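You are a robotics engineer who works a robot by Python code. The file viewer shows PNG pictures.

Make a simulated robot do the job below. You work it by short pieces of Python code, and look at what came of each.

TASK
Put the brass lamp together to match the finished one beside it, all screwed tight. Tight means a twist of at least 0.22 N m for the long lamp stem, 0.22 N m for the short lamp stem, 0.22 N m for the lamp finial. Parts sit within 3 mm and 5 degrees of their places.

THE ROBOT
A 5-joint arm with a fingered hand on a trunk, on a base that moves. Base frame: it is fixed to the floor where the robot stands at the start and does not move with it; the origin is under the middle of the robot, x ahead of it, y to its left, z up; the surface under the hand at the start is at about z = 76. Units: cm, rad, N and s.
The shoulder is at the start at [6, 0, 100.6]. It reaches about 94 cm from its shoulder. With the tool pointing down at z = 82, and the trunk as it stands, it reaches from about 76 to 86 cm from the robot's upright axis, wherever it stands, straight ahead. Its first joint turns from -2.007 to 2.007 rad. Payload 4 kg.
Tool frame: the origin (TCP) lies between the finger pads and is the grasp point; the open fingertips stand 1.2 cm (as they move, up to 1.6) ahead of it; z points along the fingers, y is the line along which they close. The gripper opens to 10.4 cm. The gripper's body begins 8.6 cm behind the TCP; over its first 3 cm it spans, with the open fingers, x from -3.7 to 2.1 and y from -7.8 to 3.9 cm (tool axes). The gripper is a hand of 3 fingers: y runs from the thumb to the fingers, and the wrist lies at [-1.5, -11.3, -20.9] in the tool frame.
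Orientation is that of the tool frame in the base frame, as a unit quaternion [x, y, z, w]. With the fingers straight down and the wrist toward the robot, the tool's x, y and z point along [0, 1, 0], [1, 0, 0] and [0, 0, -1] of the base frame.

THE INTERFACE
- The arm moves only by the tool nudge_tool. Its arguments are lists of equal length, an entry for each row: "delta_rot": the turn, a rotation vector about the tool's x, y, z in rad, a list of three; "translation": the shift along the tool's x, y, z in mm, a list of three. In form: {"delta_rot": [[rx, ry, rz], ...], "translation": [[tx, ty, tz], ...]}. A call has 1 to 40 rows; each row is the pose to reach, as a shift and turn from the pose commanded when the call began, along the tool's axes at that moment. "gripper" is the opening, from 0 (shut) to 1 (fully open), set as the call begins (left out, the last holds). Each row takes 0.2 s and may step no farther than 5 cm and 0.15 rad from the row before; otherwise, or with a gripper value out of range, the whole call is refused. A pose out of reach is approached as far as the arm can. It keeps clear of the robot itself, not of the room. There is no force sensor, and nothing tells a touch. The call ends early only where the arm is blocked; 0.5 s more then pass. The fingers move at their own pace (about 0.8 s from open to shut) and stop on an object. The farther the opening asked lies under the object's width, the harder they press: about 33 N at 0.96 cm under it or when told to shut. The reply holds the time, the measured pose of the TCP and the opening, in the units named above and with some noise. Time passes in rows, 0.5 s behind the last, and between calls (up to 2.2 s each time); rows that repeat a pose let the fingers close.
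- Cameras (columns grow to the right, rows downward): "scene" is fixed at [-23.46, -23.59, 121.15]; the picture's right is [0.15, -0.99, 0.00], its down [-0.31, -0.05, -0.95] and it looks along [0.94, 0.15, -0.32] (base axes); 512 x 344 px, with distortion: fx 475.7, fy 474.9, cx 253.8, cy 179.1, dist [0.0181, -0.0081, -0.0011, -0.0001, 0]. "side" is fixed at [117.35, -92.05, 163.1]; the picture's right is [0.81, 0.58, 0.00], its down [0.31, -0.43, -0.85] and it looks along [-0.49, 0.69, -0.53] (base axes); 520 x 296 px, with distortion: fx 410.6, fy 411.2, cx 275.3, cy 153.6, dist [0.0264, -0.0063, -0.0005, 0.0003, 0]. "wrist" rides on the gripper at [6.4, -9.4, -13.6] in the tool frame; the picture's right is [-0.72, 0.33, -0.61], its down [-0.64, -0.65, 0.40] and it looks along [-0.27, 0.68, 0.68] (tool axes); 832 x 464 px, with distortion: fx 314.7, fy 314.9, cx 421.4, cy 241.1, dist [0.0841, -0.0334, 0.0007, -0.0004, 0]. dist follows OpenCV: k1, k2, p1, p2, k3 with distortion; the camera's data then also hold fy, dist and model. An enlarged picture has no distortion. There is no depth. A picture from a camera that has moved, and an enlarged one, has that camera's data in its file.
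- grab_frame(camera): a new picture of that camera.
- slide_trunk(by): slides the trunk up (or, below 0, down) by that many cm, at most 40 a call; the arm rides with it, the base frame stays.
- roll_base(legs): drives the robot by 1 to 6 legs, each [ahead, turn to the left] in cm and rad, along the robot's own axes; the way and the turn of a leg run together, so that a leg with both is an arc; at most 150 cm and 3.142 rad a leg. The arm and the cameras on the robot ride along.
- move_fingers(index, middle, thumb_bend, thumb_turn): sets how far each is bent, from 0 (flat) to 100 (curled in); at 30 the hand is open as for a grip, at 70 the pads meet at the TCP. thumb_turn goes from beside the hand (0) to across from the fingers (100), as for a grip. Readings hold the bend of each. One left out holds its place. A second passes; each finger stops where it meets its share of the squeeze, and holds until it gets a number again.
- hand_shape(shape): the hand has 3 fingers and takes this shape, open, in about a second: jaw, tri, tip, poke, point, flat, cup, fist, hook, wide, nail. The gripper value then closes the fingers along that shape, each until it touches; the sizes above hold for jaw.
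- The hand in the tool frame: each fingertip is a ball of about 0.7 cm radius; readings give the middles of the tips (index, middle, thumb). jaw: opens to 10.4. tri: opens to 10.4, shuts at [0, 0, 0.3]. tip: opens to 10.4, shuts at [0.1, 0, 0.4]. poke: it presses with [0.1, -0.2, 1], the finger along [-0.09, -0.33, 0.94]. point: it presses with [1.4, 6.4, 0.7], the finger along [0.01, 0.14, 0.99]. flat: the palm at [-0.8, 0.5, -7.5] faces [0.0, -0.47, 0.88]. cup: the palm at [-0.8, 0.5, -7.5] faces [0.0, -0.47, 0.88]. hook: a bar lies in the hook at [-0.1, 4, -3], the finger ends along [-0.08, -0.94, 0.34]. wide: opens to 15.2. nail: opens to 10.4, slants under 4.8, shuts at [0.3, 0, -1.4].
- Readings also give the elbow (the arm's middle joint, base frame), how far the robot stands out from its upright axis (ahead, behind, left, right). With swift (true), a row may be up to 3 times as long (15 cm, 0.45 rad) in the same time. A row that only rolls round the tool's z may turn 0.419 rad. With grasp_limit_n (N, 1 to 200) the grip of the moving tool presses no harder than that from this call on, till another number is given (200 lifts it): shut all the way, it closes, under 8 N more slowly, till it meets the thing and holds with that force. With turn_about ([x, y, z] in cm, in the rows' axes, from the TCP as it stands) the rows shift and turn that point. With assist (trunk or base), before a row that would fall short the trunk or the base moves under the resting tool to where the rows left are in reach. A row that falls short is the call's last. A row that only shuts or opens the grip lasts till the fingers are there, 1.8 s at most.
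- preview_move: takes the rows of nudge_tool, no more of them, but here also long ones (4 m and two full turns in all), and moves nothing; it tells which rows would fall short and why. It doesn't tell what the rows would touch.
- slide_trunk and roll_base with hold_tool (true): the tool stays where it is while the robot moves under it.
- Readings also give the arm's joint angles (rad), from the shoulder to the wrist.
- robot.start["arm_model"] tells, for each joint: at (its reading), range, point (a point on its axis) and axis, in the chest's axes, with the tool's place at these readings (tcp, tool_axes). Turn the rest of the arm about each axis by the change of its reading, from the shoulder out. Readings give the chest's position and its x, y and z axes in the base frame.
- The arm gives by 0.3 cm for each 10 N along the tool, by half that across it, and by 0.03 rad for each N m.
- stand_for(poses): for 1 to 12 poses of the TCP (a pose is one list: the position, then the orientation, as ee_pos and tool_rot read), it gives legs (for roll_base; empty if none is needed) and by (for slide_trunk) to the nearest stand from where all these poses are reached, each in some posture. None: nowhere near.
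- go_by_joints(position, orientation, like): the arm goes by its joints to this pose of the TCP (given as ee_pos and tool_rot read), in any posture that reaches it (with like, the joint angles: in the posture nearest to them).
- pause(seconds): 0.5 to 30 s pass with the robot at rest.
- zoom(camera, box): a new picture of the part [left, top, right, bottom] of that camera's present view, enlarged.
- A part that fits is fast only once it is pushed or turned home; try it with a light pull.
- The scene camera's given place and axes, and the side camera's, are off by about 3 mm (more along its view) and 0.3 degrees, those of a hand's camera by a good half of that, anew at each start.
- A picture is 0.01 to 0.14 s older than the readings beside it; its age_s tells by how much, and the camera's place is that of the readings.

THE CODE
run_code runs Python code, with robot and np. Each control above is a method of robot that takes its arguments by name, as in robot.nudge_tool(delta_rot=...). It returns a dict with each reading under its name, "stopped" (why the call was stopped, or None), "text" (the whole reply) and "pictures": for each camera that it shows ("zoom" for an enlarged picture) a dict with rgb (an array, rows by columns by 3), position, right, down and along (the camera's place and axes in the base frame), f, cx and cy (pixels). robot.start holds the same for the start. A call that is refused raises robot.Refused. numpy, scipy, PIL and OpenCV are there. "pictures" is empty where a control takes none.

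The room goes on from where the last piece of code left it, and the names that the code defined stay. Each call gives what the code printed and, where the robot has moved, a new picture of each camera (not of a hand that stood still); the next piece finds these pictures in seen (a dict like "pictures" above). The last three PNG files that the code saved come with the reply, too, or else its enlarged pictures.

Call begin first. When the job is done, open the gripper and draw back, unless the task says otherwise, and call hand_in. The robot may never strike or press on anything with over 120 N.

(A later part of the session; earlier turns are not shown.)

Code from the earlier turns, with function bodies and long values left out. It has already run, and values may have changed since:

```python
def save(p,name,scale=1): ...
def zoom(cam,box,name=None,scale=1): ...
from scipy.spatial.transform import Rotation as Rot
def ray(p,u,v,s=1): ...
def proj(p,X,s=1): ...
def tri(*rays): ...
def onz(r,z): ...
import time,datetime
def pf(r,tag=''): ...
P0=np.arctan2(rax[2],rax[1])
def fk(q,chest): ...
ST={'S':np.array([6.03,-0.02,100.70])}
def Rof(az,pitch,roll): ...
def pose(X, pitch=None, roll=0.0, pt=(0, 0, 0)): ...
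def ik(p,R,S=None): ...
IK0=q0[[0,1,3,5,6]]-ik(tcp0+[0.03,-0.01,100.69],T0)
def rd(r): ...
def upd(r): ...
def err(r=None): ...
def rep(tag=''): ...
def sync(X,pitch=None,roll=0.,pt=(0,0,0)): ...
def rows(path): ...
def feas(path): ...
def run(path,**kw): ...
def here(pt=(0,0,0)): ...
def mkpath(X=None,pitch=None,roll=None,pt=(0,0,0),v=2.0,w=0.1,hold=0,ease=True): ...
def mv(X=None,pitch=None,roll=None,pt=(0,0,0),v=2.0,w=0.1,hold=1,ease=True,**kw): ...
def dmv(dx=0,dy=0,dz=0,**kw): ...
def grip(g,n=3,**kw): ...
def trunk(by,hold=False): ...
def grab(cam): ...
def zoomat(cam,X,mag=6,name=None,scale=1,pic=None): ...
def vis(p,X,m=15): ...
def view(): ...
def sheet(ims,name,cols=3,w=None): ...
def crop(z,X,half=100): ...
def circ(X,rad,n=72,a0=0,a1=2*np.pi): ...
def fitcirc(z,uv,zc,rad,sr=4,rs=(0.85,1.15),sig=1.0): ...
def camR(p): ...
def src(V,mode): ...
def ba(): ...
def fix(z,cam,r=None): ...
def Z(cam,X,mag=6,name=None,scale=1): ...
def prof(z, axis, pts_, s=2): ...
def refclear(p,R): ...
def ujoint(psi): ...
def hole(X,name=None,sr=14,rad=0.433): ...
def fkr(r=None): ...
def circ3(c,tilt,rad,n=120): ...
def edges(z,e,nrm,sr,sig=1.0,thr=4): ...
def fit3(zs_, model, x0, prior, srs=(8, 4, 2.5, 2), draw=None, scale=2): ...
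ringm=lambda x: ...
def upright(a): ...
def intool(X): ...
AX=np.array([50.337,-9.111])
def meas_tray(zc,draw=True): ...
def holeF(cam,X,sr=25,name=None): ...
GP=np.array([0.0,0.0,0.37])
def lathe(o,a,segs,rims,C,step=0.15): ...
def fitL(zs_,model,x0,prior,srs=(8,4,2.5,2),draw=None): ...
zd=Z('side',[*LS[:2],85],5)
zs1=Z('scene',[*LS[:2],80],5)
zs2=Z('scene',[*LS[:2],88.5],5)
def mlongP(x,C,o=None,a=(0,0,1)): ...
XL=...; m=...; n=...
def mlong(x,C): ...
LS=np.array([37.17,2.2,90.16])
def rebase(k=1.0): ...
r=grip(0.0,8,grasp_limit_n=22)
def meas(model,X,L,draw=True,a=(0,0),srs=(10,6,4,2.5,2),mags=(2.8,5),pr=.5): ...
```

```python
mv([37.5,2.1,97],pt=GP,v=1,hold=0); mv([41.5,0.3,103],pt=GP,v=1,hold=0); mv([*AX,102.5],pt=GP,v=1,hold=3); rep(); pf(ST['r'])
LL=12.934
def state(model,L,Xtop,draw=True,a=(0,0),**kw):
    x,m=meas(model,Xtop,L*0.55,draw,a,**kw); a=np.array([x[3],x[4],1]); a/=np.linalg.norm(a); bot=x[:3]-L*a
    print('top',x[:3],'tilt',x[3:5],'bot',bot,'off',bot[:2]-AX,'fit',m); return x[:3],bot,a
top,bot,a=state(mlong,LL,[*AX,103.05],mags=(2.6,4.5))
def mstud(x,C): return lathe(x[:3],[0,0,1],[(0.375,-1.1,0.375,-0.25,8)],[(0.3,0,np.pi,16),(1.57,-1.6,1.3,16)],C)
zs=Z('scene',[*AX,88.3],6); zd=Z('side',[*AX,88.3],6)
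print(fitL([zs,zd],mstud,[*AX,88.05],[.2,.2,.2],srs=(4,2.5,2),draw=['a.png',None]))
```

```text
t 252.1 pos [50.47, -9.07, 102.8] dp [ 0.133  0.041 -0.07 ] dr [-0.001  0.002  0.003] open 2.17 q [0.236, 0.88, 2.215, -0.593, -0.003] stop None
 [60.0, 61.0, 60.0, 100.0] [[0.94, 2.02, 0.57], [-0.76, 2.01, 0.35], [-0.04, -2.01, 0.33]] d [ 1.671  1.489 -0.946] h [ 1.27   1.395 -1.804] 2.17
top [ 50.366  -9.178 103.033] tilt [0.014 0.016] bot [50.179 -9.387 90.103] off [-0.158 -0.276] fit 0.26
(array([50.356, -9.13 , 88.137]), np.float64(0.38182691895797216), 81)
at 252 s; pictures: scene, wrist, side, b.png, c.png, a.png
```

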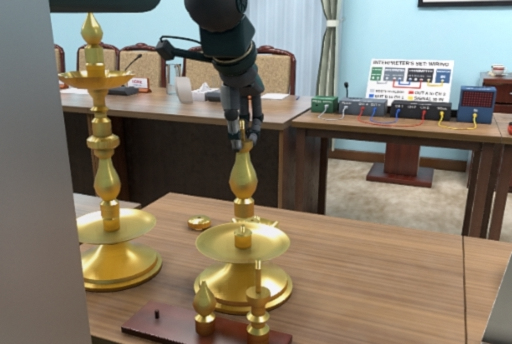

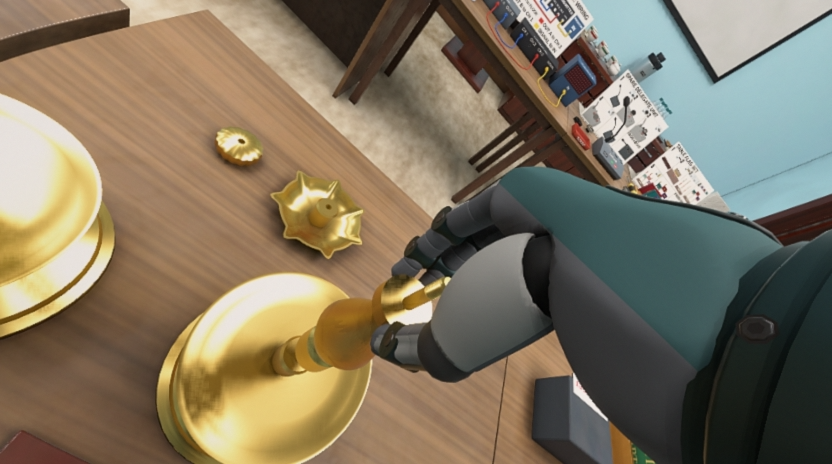

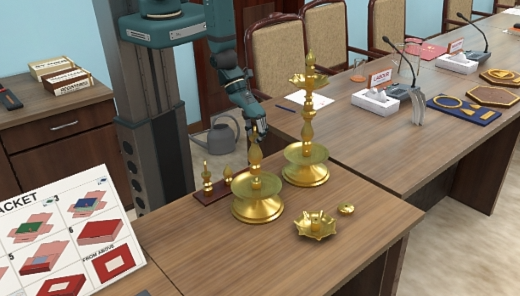

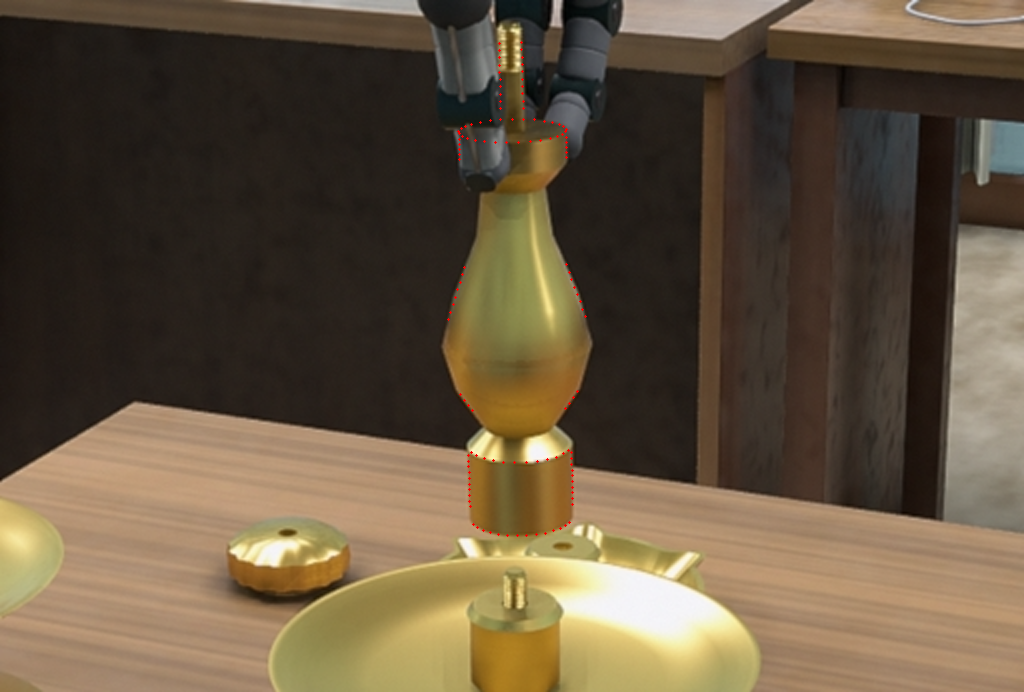

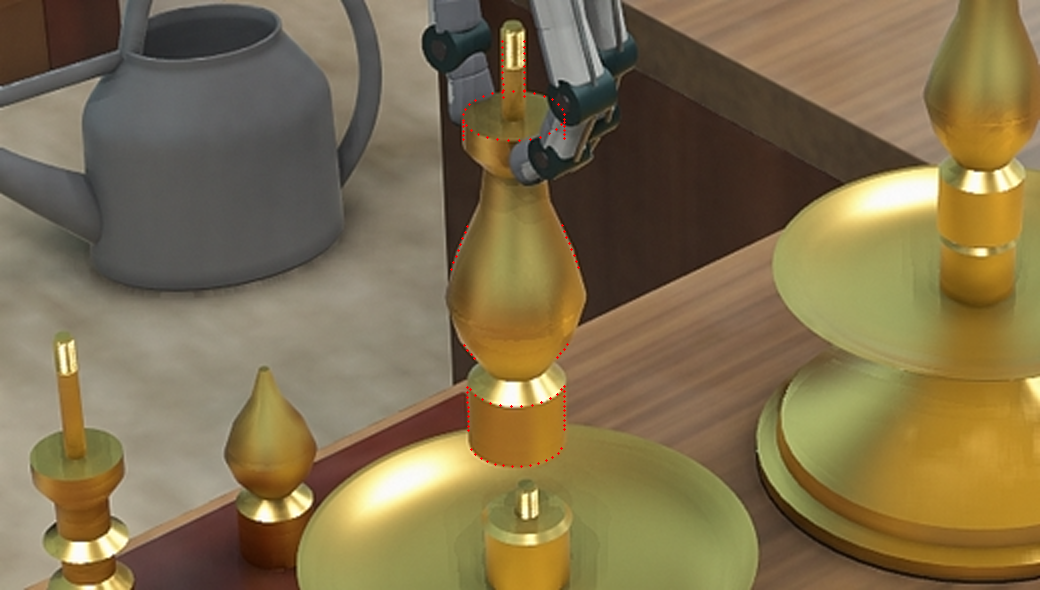

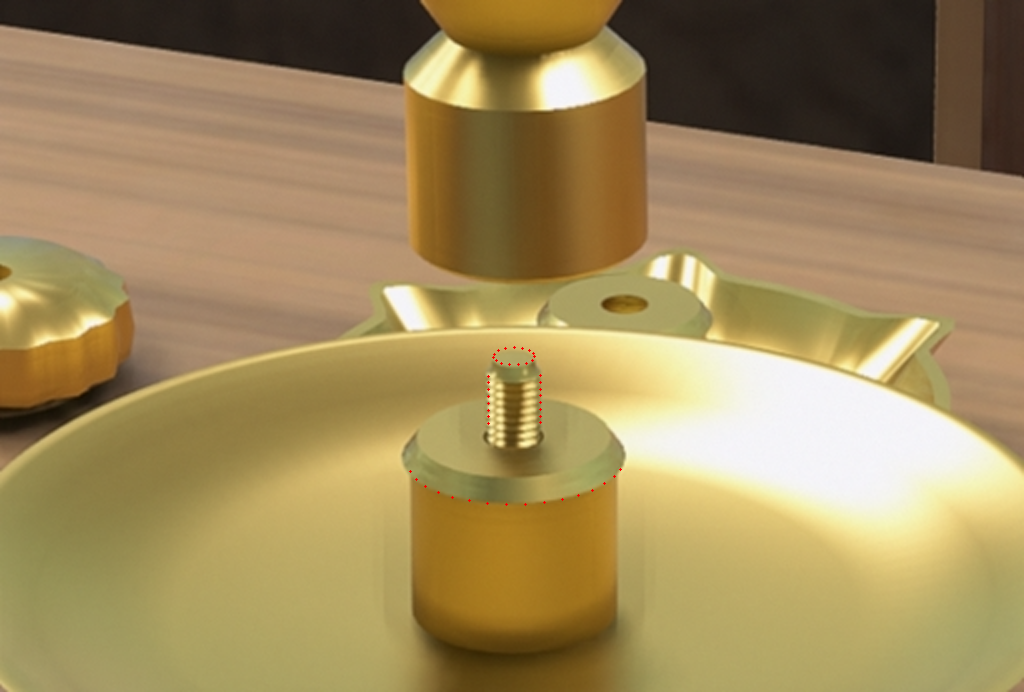

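```python
AX=np.array([50.345,-9.12])
pi_,ro=upright(a); PT=intool(bot)
mv([*AX,88.6],pi_,ro,pt=PT,v=0.3,hold=3)
top,bot,a=state(mlong,LL,[*AX,88.6+LL],False,mags=(2.6,4.5))
for it in range(3):
    if np.linalg.norm(bot[:2]-AX)<0.04: break
    pi_,ro=upright(a) if np.linalg.norm(a[:2])>0.008 else (ST['pitch'],ST['roll']); PT=intool(bot)
    mv([*AX,88.4],pi_,ro,pt=PT,v=0.2,hold=3)
    top,bot,a=state(mlong,LL,[*AX,88.4+LL],False,mags=(2.6,4.5))
rep(); Z('scene',[*AX,88.3],6,'a.png',2); Z('side',[*AX,88.3],6,'b.png',2);
```

```text
top [ 50.355  -9.136 101.514] tilt [0.003 0.007] bot [50.313 -9.228 88.581] off [-0.032 -0.108] fit 0.25
top [ 50.337  -8.981 101.31 ] tilt [-0.003  0.008] bot [50.378 -9.085 88.377] off [0.033 0.035] fit 0.27
top [ 50.453  -9.051 101.44 ] tilt [ 0.003 -0.001] bot [50.409 -9.044 88.506] off [0.064 0.076] fit 0.26
top [ 50.361  -9.166 101.351] tilt [0.001 0.003] bot [50.348 -9.2   88.417] off [ 0.003 -0.08 ] fit 0.27
 t 257.7 pos [50.37, -9.11, 101.21] dp [0.074 0.046 0.102] dr [-0.001  0.002  0.003] open 2.24 q [0.239, 0.935, 2.192, -0.635, 0.038] stop None
at 258 s; pictures: scene, wrist, side, a.png, b.png
```

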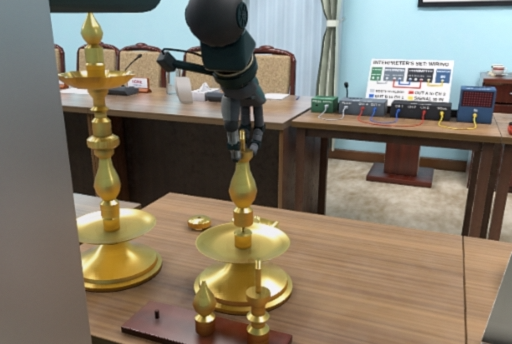

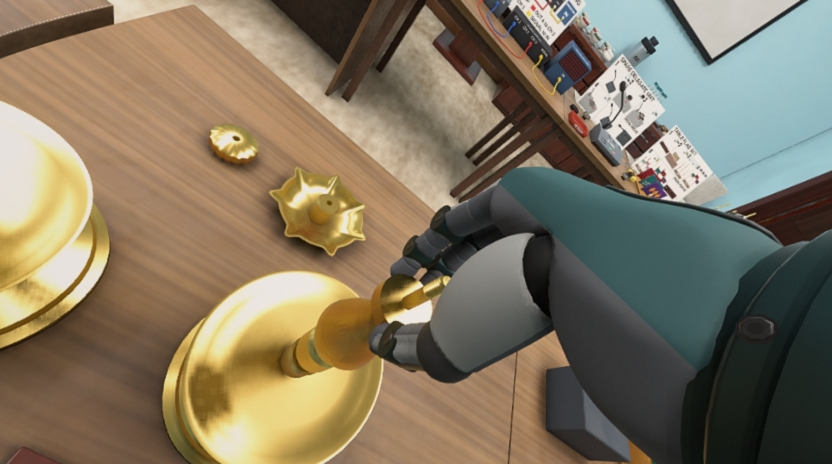

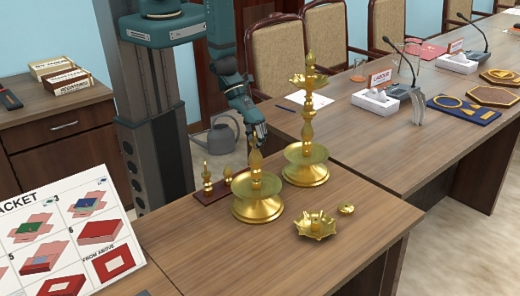

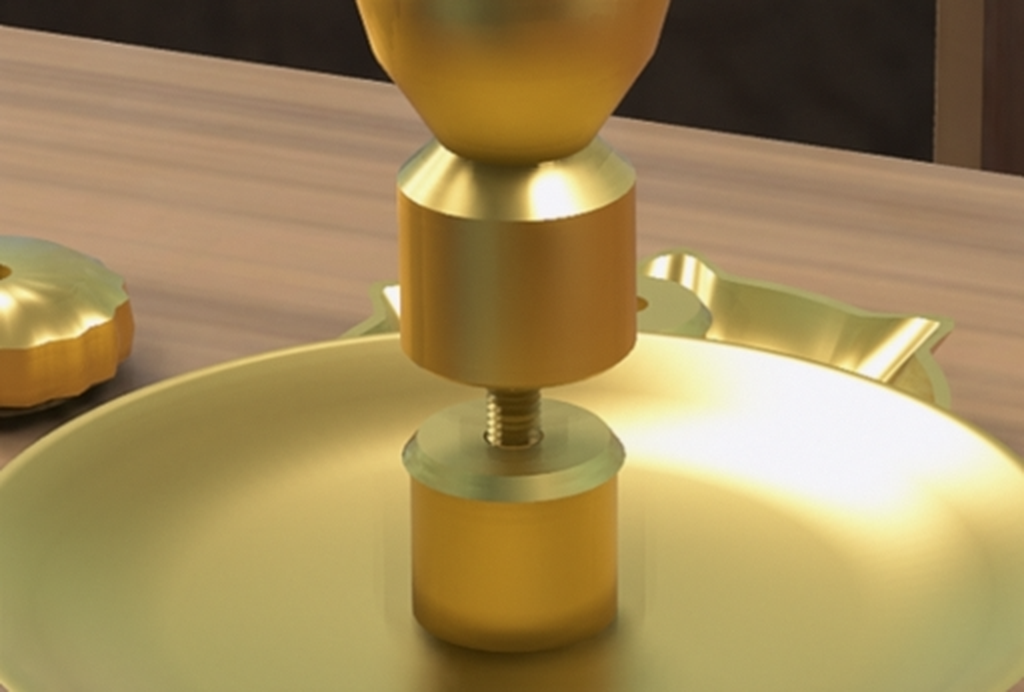

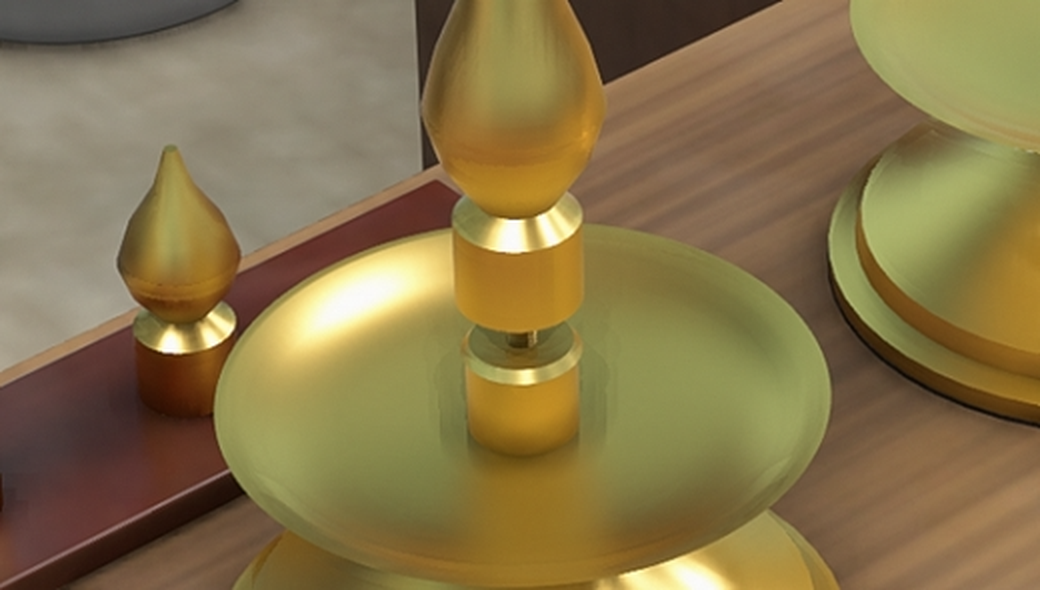

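```python
for zt in (88.1,87.85,87.6,87.35,87.1):
    mv([AX[0],AX[1]+0.04,zt],pt=PT,v=0.15,hold=2)
    top,bot,a=state(mlong,LL,[*AX,zt+LL+0.05],False,mags=(2.6,4.5)); print(zt,'fk-cmd',fkr()[0]-ST['p'],ST['r']['fingertips'])
    if bot[2]-zt>0.15: print('lag'); break
Z('scene',[*AX,88.3],6,'a.png',2); Z('side',[*AX,88.3],6,'b.png',2);
```

```text
top [ 50.381  -9.284 101.029] tilt [ 0.007 -0.011] bot [50.288 -9.146 88.096] off [-0.057 -0.026] fit 0.26
88.1 fk-cmd [-0.001 -0.093  0.051] [[0.92, 1.91, 0.42], [-0.98, 1.92, 0.44], [0.11, -2.13, 0.32]]
top [ 50.333  -9.197 100.758] tilt [ 0.004 -0.009] bot [50.277 -9.087 87.825] off [-0.068  0.033] fit 0.26
87.85 fk-cmd [-0.076  0.021  0.006] [[0.92, 1.91, 0.42], [-0.98, 1.92, 0.44], [0.11, -2.13, 0.32]]
top [ 50.283  -9.234 100.545] tilt [-0.001 -0.007] bot [50.298 -9.146 87.612] off [-0.047 -0.026] fit 0.25
87.6 fk-cmd [-0.122  0.033  0.021] [[0.92, 1.91, 0.42], [-1.01, 1.89, 0.28], [-0.11, -2.1, 0.3]]
top [ 50.369  -9.159 100.435] tilt [ 0.004 -0.003] bot [50.316 -9.12  87.501] off [-0.029  0.   ] fit 0.25
87.35 fk-cmd [0.012 0.    0.146] [[1.01, 1.89, 0.36], [-0.95, 2.02, 0.23], [-0.06, -2.09, 0.3]]
lag
at 262 s; pictures: scene, wrist, side, a.png, b.png
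```

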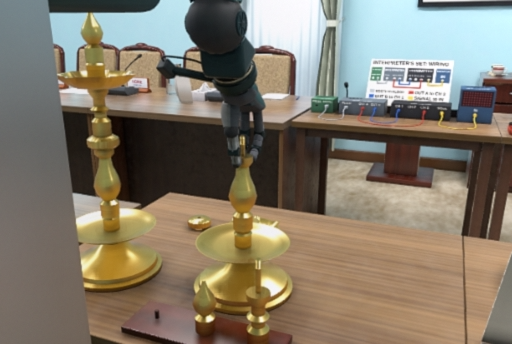

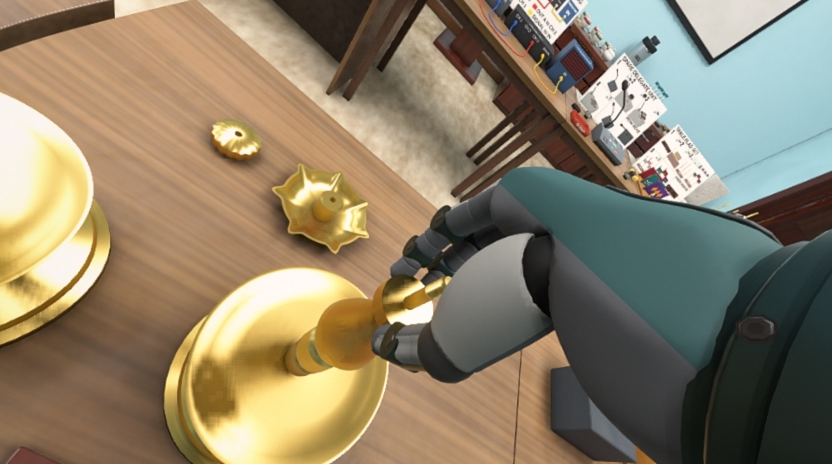

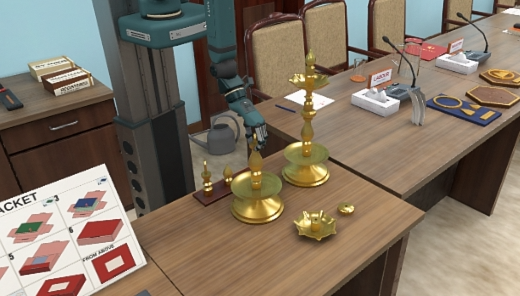

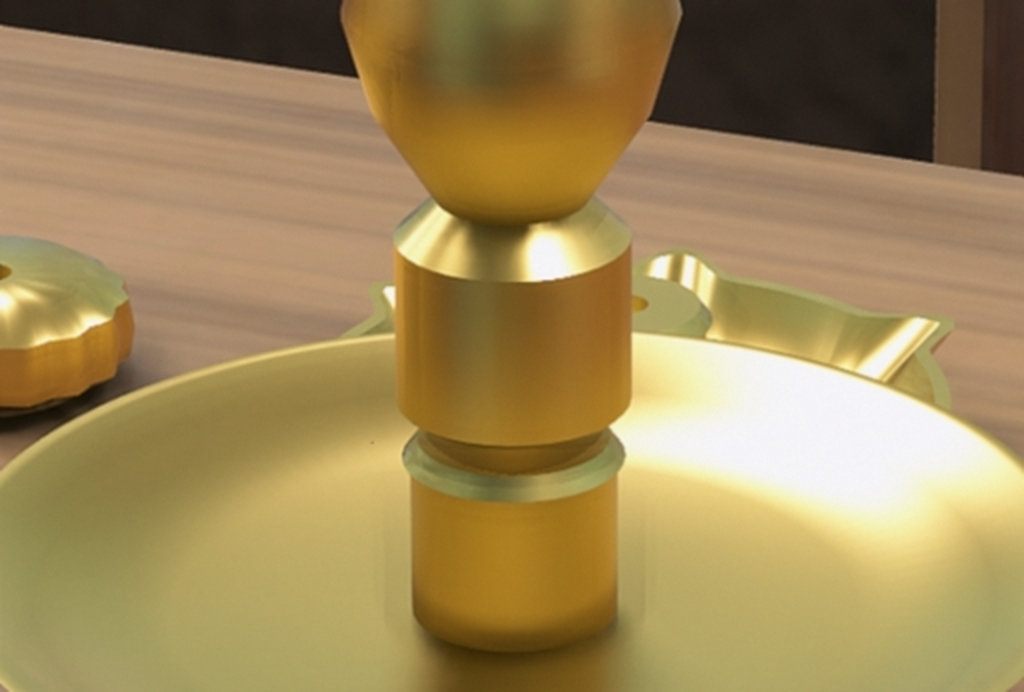

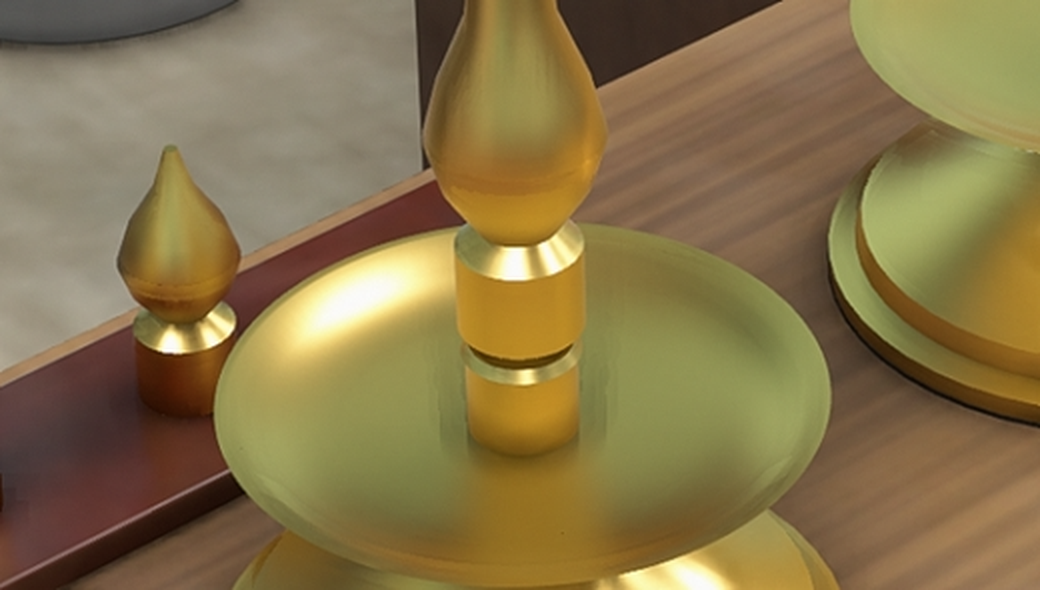

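```python
def upose(X,psi,pt,dp=0.):
    pi_,ro=ujoint(psi); return pose(X,pi_+dp,ro,pt),pi_+dp,ro
def swing(X,psi0,psi1,pt,w=0.08,dz=0.,hold=1,dp=0.,pre=0,**kw):
    # constant-speed path in psi with soft ends; w = tool turn per row
    ps=np.linspace(psi0,psi1,200); Rs=[Rof(0,*ujoint(p)) for p in ps]
    s=np.r_[0,np.cumsum([np.linalg.norm(Rot.from_matrix(Rs[i+1]@Rs[i].T).as_rotvec()) for i in range(199)])]
    n=max(2,int(np.ceil(s[-1]/w))+2); vv=np.minimum(1,np.minimum(np.arange(1,n+1),np.arange(n,0,-1))/2.5); t=np.cumsum(vv)/vv.sum()
    path=[(ST['p'],ST['R'])]*pre
    for tt in t:
        p_=np.interp(tt*s[-1],s,ps); po,pi_,ro=upose(np.array(X)+[0,0,dz*(p_-psi0)/(psi1-psi0)],p_,pt,dp); path.append(po)
    r=run(path+[path[-1]]*hold,**kw); ST['pitch'],ST['roll']=pi_,ro; ST['psi']=psi1; return r
def qerr():
    q=ik(ST['p'],ST['R'])+IK0; return np.array(ST['r']['joint angles'])[[0,1,3,5,6]]-q
piv=ST['R'].T@(top-0.54*a-fkr()[0]); print(piv,ST['pitch']-P0,ST['roll'],qerr())
Xp=here(piv); print(Xp)
DP=ST['pitch']-P0
swing([*AX,Xp[2]],-0.03,-0.3,piv,w=0.04,dz=-0.02,dp=DP,hold=2); rep(); pf(ST['r']); print(qerr())
top,bot,a=state(mlong,LL,[*AX,100.43],True,mags=(2.6,4.5))
```

```text
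[-0.032  0.066  0.308] -0.005621910765274296 0.043030960154959295 [-0.    -0.005  0.001  0.006 -0.005]
[50.355 -9.157 99.75 ]
 t 265.0 pos [50.21, -9.16, 100.22] dp [-0.056 -0.041  0.184] dr [-0.004  0.006  0.004] open 2.23 q [0.265, 0.99, 2.203, -0.735, 0.372] stop None
 [60.0, 61.0, 60.0, 100.0] [[1.01, 1.89, 0.36], [-0.88, 1.95, 0.28], [-0.06, -2.09, 0.3]] d [ 1.425  1.397 -1.018] h [ 1.293  1.389 -1.85 ] 2.23
[ 0.002 -0.007  0.003  0.008 -0.007]
top [ 50.313  -9.171 100.433] tilt [-0.002 -0.004] bot [50.337 -9.117 87.5  ] off [-0.008  0.003] fit 0.24
at 265 s; pictures: scene, wrist, side, b.png, c.png
```

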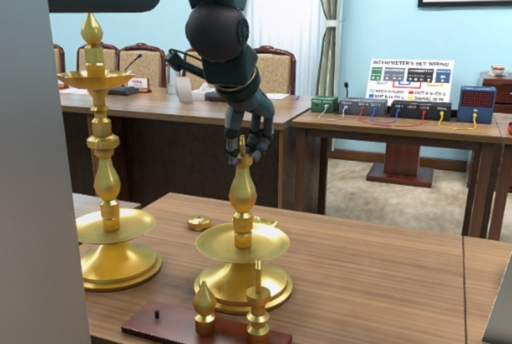

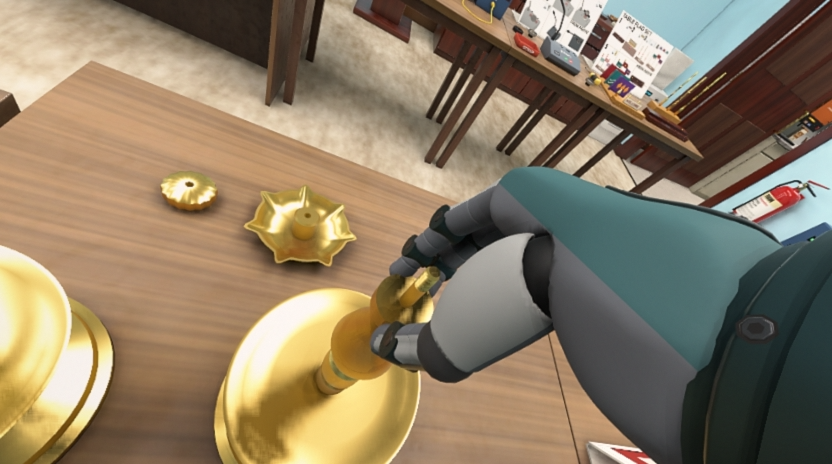

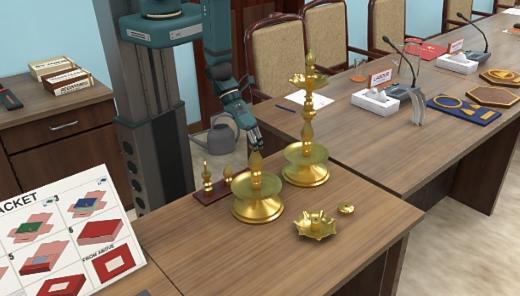

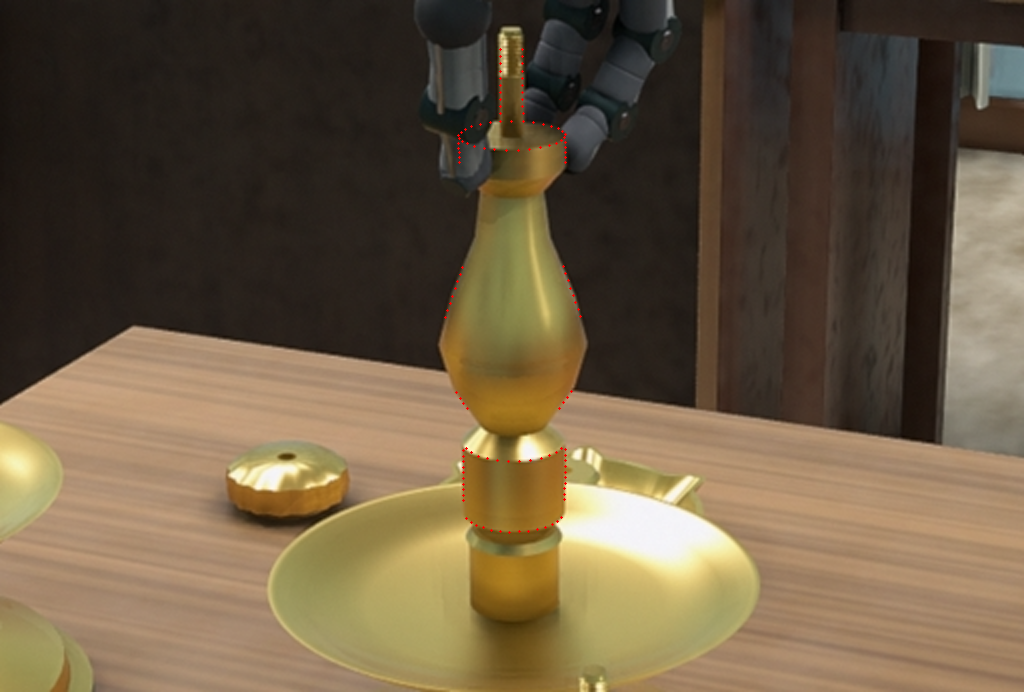

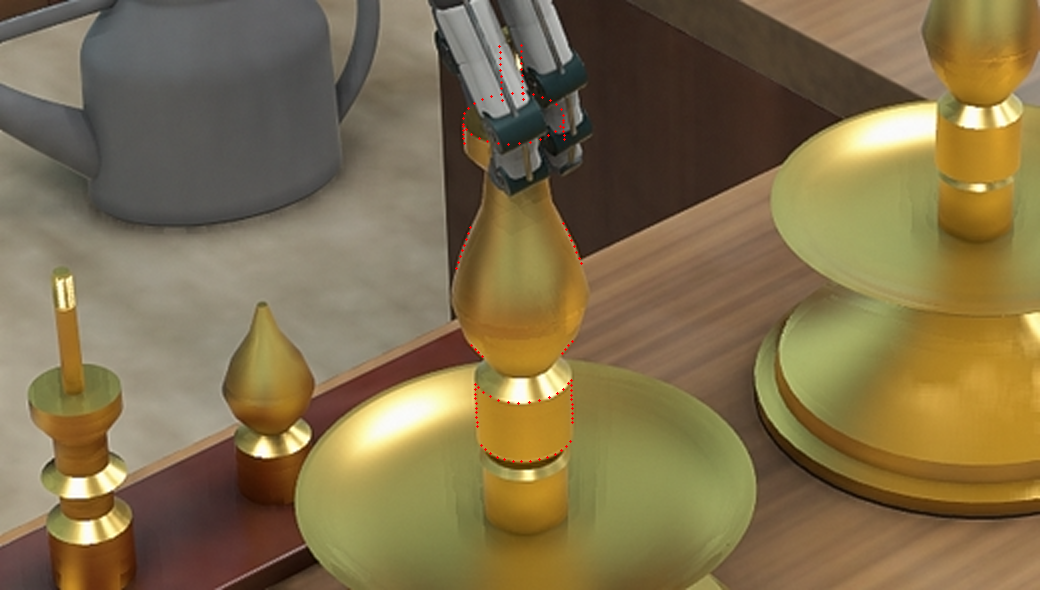

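```python
swing([*AX,Xp[2]-0.02],-0.3,-0.48,piv,w=0.04,dz=-0.01,dp=DP,hold=2); print(qerr())
top,bot,a=state(mlong,LL,[*AX,100.43],False,mags=(2.6,4.5))
r=grip(0.37,6); pf(r); print(qerr())
top,bot,a=state(mlong,LL,[*AX,100.43],True,mags=(2.6,4.5))
```

```text
[ 0.003 -0.008  0.002  0.015 -0.009]
top [ 50.368  -9.144 100.426] tilt [ 0.004 -0.001] bot [50.317 -9.125 87.492] off [-0.028 -0.005] fit 0.26
 [55.0, 55.0, 55.0, 100.0] [[0.86, 2.6, 0.41], [-0.89, 2.68, 0.33], [0.03, -2.73, 0.22]] d [ 1.892  1.876 -1.467] h [ 1.83   1.942 -2.313] 3.85
[ 0.002 -0.006  0.001  0.009 -0.005]
top [ 50.375  -9.161 100.425] tilt [ 0.004 -0.003] bot [50.325 -9.122 87.491] off [-0.02  -0.002] fit 0.26
at 269 s; pictures: scene, wrist, side, b.png, c.png
```

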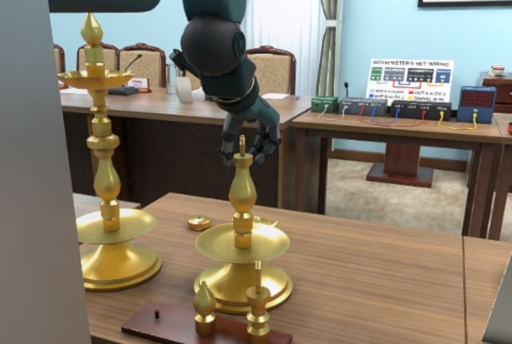

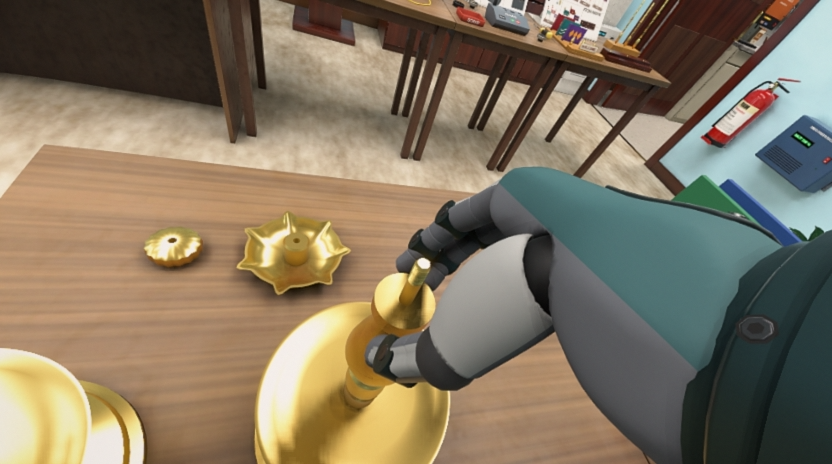

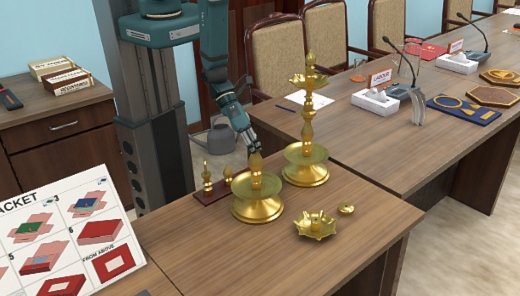

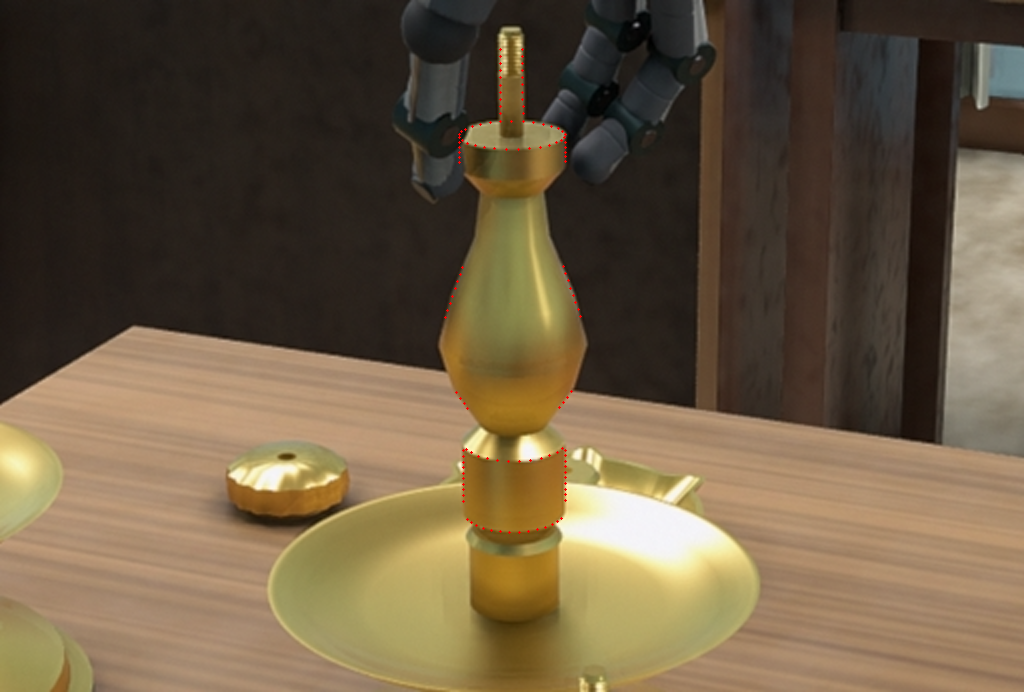

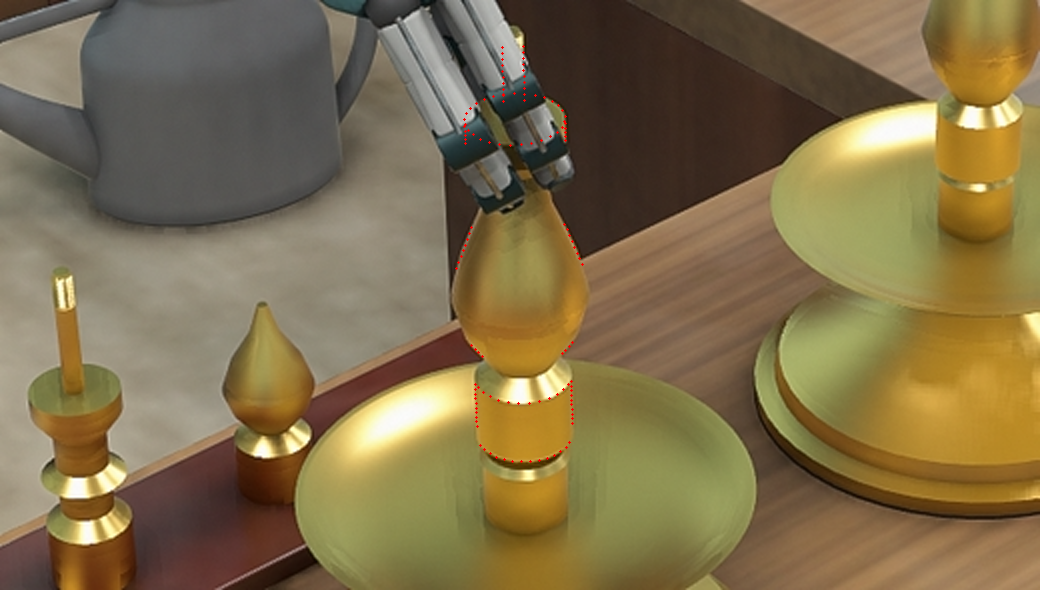

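```python
PIV=np.array([0.0,0.03,0.34])
def cycle(zg,psi=0.5,F=10,gopen=0.47,dz=-0.05,w=0.09,pt=None,ax=None):
    pt=PIV if pt is None else pt; ax=AX if ax is None else ax
    swing([*ax,zg],ST['psi'],psi,pt,w=0.13,hold=1,pre=2,gripper=gopen); e0=qerr()
    swing([*ax,zg],psi,-psi,pt,w=w,dz=dz,hold=1,pre=4,gripper=0.0,grasp_limit_n=F); e1=qerr()
    return e0,e1
grip(0.47,2)
ztop=top[2]
for i in range(6):
    e0,e1=cycle(ztop-0.54)
    top,bot,a=state(mlong,LL,[*AX,ztop],i==5,mags=(2.6,4.5),srs=(5,3,2)); ztop=top[2]; print('   ',e0,e1,ST['r']['opening'],ST['r']['t'])
    if np.linalg.norm(top[:2]-AX)>0.3: break
```

```text
top [ 50.365  -9.147 100.405] tilt [ 0.003 -0.002] bot [50.324 -9.122 87.471] off [-0.021 -0.002] fit 0.25
    [ 0.002 -0.006  0.003  0.003 -0.002] [ 0.003 -0.008  0.003  0.008 -0.005] 2.58 278.9
top [ 50.353  -9.141 100.391] tilt [ 0.002 -0.001] bot [50.328 -9.122 87.457] off [-0.017 -0.002] fit 0.25
    [ 0.    -0.003  0.001  0.002 -0.004] [ 0.001 -0.005  0.004  0.002 -0.007] 2.74 288.8
top [ 50.353  -9.143 100.37 ] tilt [ 0.002 -0.002] bot [50.323 -9.123 87.436] off [-0.022 -0.003] fit 0.25
    [ 0.002 -0.004  0.003  0.001 -0.004] [ 0.001 -0.005  0.004  0.007 -0.005] 2.73 298.9
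top [ 50.363  -9.143 100.351] tilt [ 0.003 -0.002] bot [50.324 -9.119 87.417] off [-0.021  0.001] fit 0.25
    [ 0.002 -0.004  0.002  0.004 -0.005] [ 0.001 -0.006  0.002  0.011 -0.003] 2.69 308.4
top [ 50.365  -9.139 100.336] tilt [ 0.004 -0.001] bot [50.317 -9.124 87.402] off [-0.028 -0.004] fit 0.24
    [ 0.002 -0.003  0.002  0.001 -0.005] [ 0.003 -0.005  0.005  0.004 -0.002] 2.81 318.4
top [ 50.358  -9.144 100.312] tilt [ 0.003 -0.002] bot [50.317 -9.122 87.378] off [-0.028 -0.002] fit 0.25
    [ 0.    -0.004  0.002  0.003 -0.004] [ 0.003 -0.003  0.001  0.006 -0.005] 2.54 327.9
at 328 s; pictures: scene, wrist, side, b.png, c.png
```

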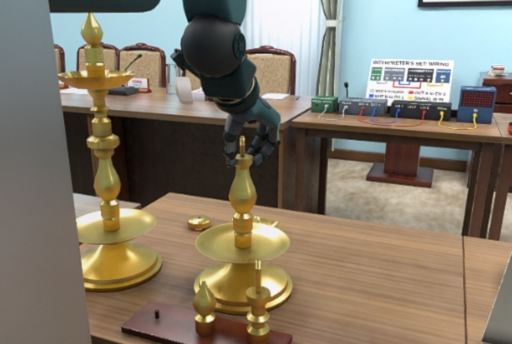

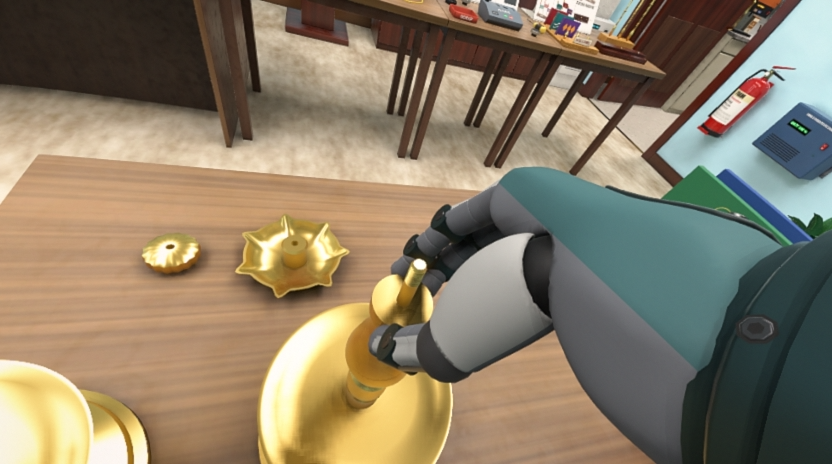

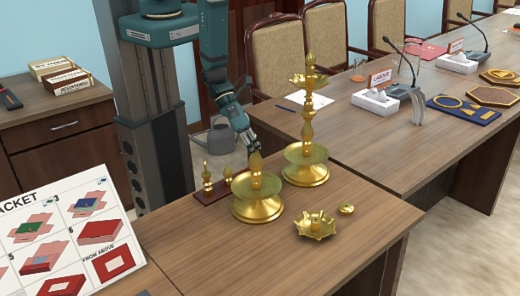

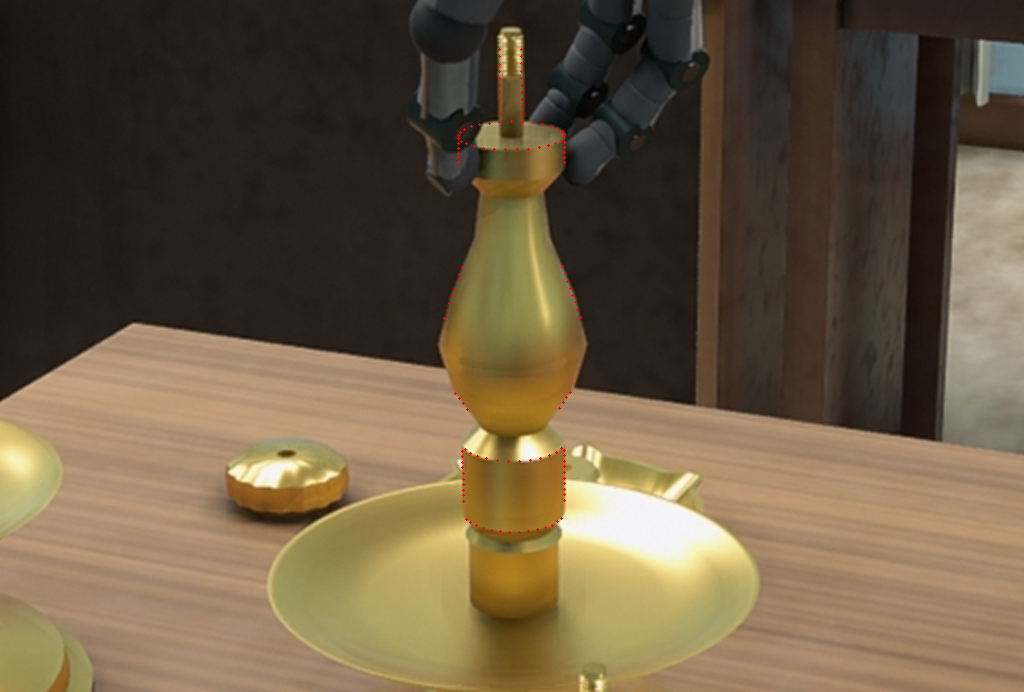

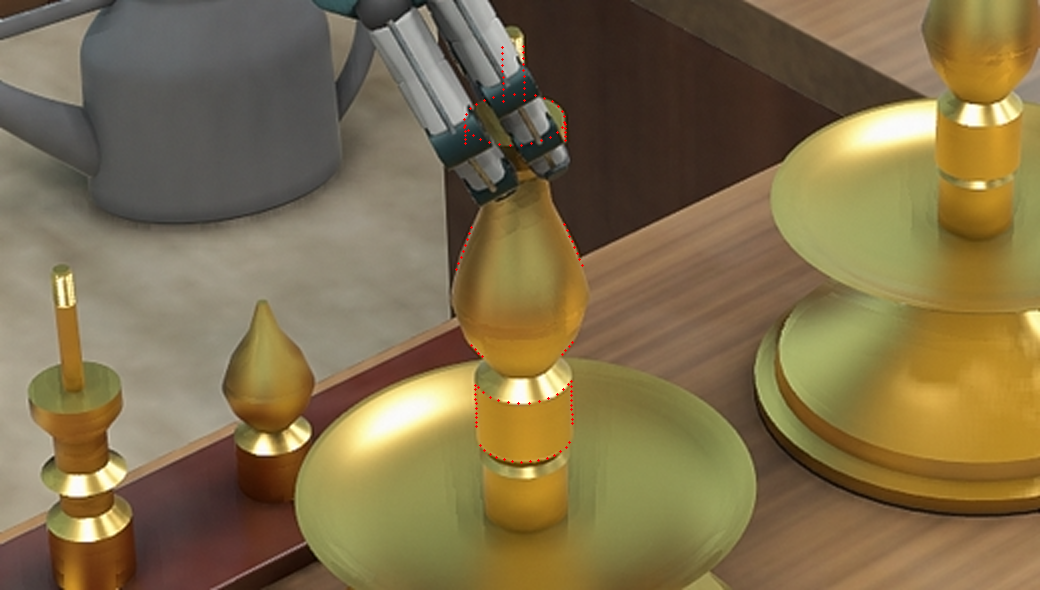

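```python
HIST=[]
def screw(model,L,n,zoff,mags=(2.6,4.5),minstep=0.006,**kw):
    global ztop,top,bot,a
    slow=0
    for i in range(n):
        e0,e1=cycle(ztop-zoff,**kw)
        x,m=meas(model,[*AX,ztop-0.015],L*0.55,False,srs=(4,2.5,2),mags=mags)
        d=ztop-x[2]; ztop=x[2]; HIST.append((x,e0,e1))
        print('z %.3f d %.3f xy'%(ztop,d),x[:2]-AX,'tilt',x[3:5],'q',e1*1000,ST['r']['opening'])
        if np.linalg.norm(x[:2]-AX)>0.3: print('moved'); break
        slow=slow+1 if d<minstep else 0
        if slow>=2: print('stalled'); break
t0=time.time(); screw(mlong,LL,16,0.54); print(time.time()-t0)
Z('scene',[*AX,88.3],6,'a.png',2);
```

```text
z 100.296 d 0.017 xy [ 0.013 -0.015] tilt [ 0.002 -0.001] q [ 0.602 -3.174  3.667 -0.191 -8.735] 2.86
z 100.277 d 0.019 xy [ 0.008 -0.022] tilt [ 0.002 -0.002] q [ 2.602 -4.392  1.801  2.893 -2.735] 2.86
z 100.261 d 0.016 xy [ 0.008 -0.016] tilt [ 0.002 -0.001] q [ 0.602 -5.003  2.178 10.127 -4.735] 2.7
z 100.240 d 0.021 xy [ 0.01  -0.013] tilt [ 0.002 -0.001] q [ 2.602 -5.507  2.488  7.32  -2.735] 2.6
z 100.216 d 0.025 xy [-0.005 -0.019] tilt [ 0.001 -0.001] q [ 2.602 -5.185  2.907  5.58  -2.735] 2.72
z 100.193 d 0.022 xy [ 0.003 -0.022] tilt [ 0.002 -0.002] q [ 2.602 -6.982  3.399  7.884 -4.735] 2.63
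z 100.180 d 0.014 xy [-0.002 -0.02 ] tilt [ 0.002 -0.001] q [ 2.602 -4.695  3.84   2.156 -2.735] 2.78
z 100.155 d 0.025 xy [-0.004 -0.015] tilt [ 0.002 -0.001] q [ 2.602 -3.14   2.116 -0.674 -4.735] 2.82
z 100.141 d 0.014 xy [-0.005 -0.014] tilt [ 0.002 -0.001] q [ 2.602 -3.938  6.61  -5.371 -4.735] 2.87
z 100.118 d 0.023 xy [ 0.007 -0.016] tilt [ 0.002 -0.001] q [ 2.602 -2.383  6.886 -4.202 -1.735] 2.65
z 100.102 d 0.017 xy [ 0.001 -0.023] tilt [ 0.002 -0.002] q [ 0.602 -3.119  3.343  2.078 -2.735] 2.75
z 100.079 d 0.023 xy [ 0.004 -0.02 ] tilt [ 0.002 -0.002] q [ 0.602 -3.656  2.677  2.281 -6.735] 2.78
z 100.061 d 0.018 xy [-0.017 -0.007] tilt [ 0.001 -0.   ] q [ 0.602 -4.389  4.132  3.558 -2.735] 2.59
z 100.042 d 0.020 xy [-0.   -0.01] tilt [ 0.002 -0.001] q [ 0.602 -3.964  4.49   0.775 -1.735] 2.93
z 100.026 d 0.016 xy [-0.009 -0.005] tilt [0.001 0.   ] q [ 2.602 -4.596  3.884  4.014 -2.735] 2.95
z 100.008 d 0.017 xy [ 0.003 -0.019] tilt [ 0.002 -0.002] q [ 0.602 -5.12   4.211  1.211 -2.735] 2.95
217.25267672538757
at 487 s; pictures: scene, wrist, side, a.png
```

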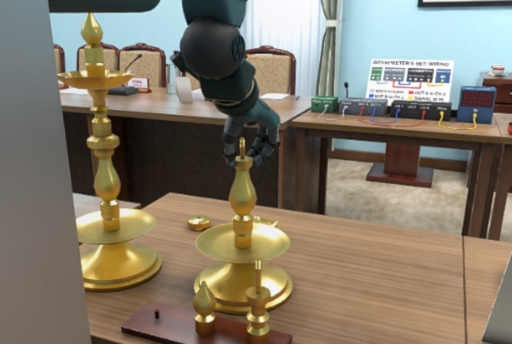

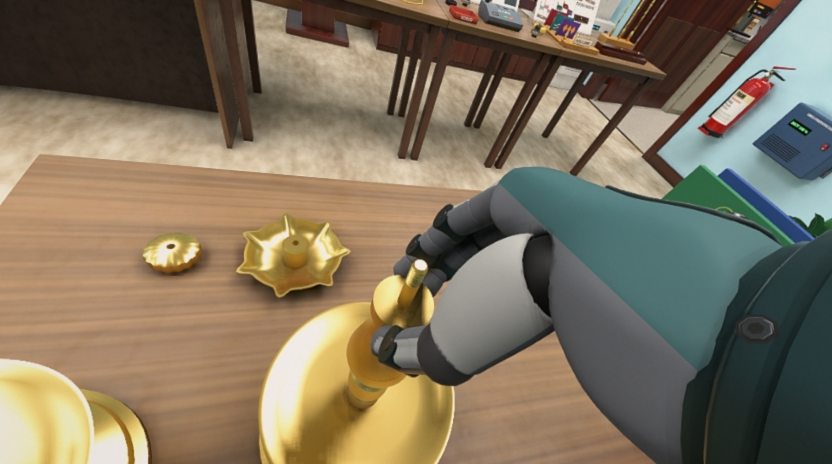

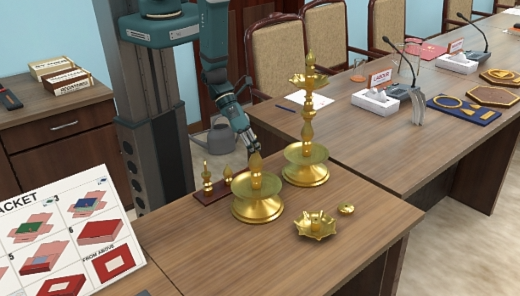

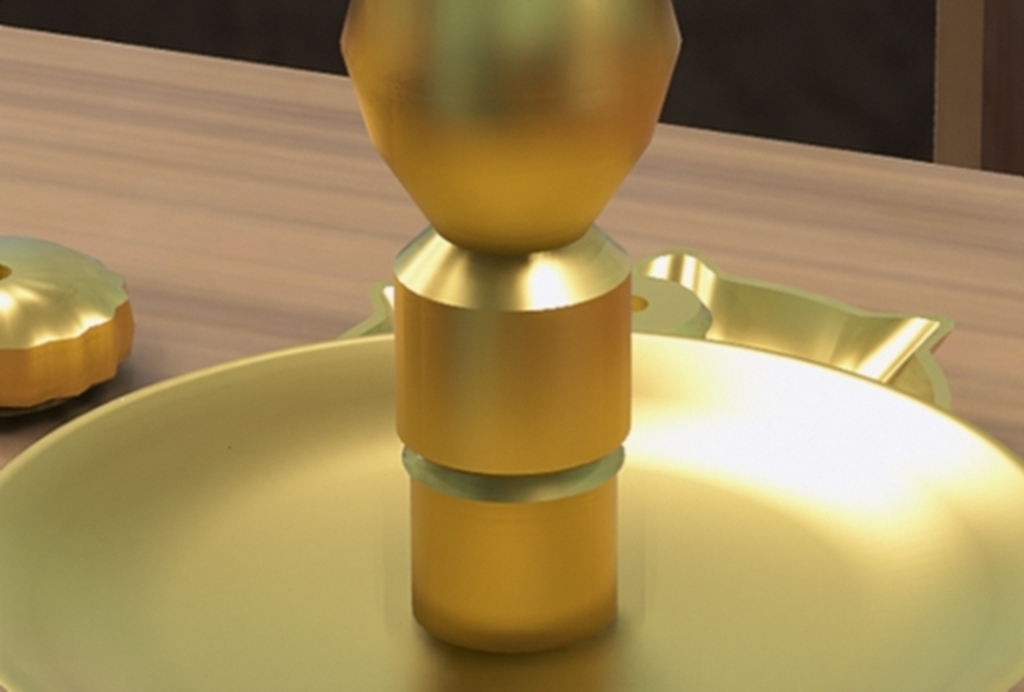

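```python
base0=Z('scene',[*AX,78.5],4); base0s=Z('side',[*AX,80],5)
screw(mlong,LL,16,0.54)
base1=Z('scene',[*AX,78.5],4)
d=np.abs(base1['rgb'].astype(int)-base0['rgb']).sum(2); save(np.hstack([base1['rgb'],np.repeat(np.clip(d*3,0,255).astype(np.uint8)[...,None],3,2)]),'b.png',1.5)
Z('scene',[*AX,88.3],6,'a.png',2);
```

```text
z 99.991 d 0.017 xy [-0.013 -0.011] tilt [ 0.001 -0.001] q [ 0.602 -5.679  5.559  3.421 -4.735] 2.68
z 99.975 d 0.016 xy [-0.009 -0.013] tilt [ 0.002 -0.001] q [ 0.602 -4.225  2.9    4.626 -2.735] 2.61
z 99.951 d 0.024 xy [ 0.003 -0.024] tilt [ 0.003 -0.002] q [ 2.602 -6.754  6.231  3.825 -1.735] 2.89
z 99.940 d 0.011 xy [-0.004 -0.019] tilt [ 0.002 -0.002] q [ 0.602 -5.534  3.719  5.117 -2.735] 2.5
z 99.933 d 0.007 xy [-0.03  -0.024] tilt [-0.    -0.002] q [-0.398 -5.882  6.936 -1.753 -1.735] 2.79
z 99.931 d 0.003 xy [-0.027 -0.03 ] tilt [ 0.    -0.002] q [-0.398 -4.095  4.07   2.327  0.265] 2.8
z 99.932 d -0.001 xy [-0.032 -0.031] tilt [-0.    -0.002] q [-2.398 -1.181  4.124 -2.641 -1.735] 2.79
stalled
at 557 s; pictures: scene, wrist, side, b.png, a.png
```

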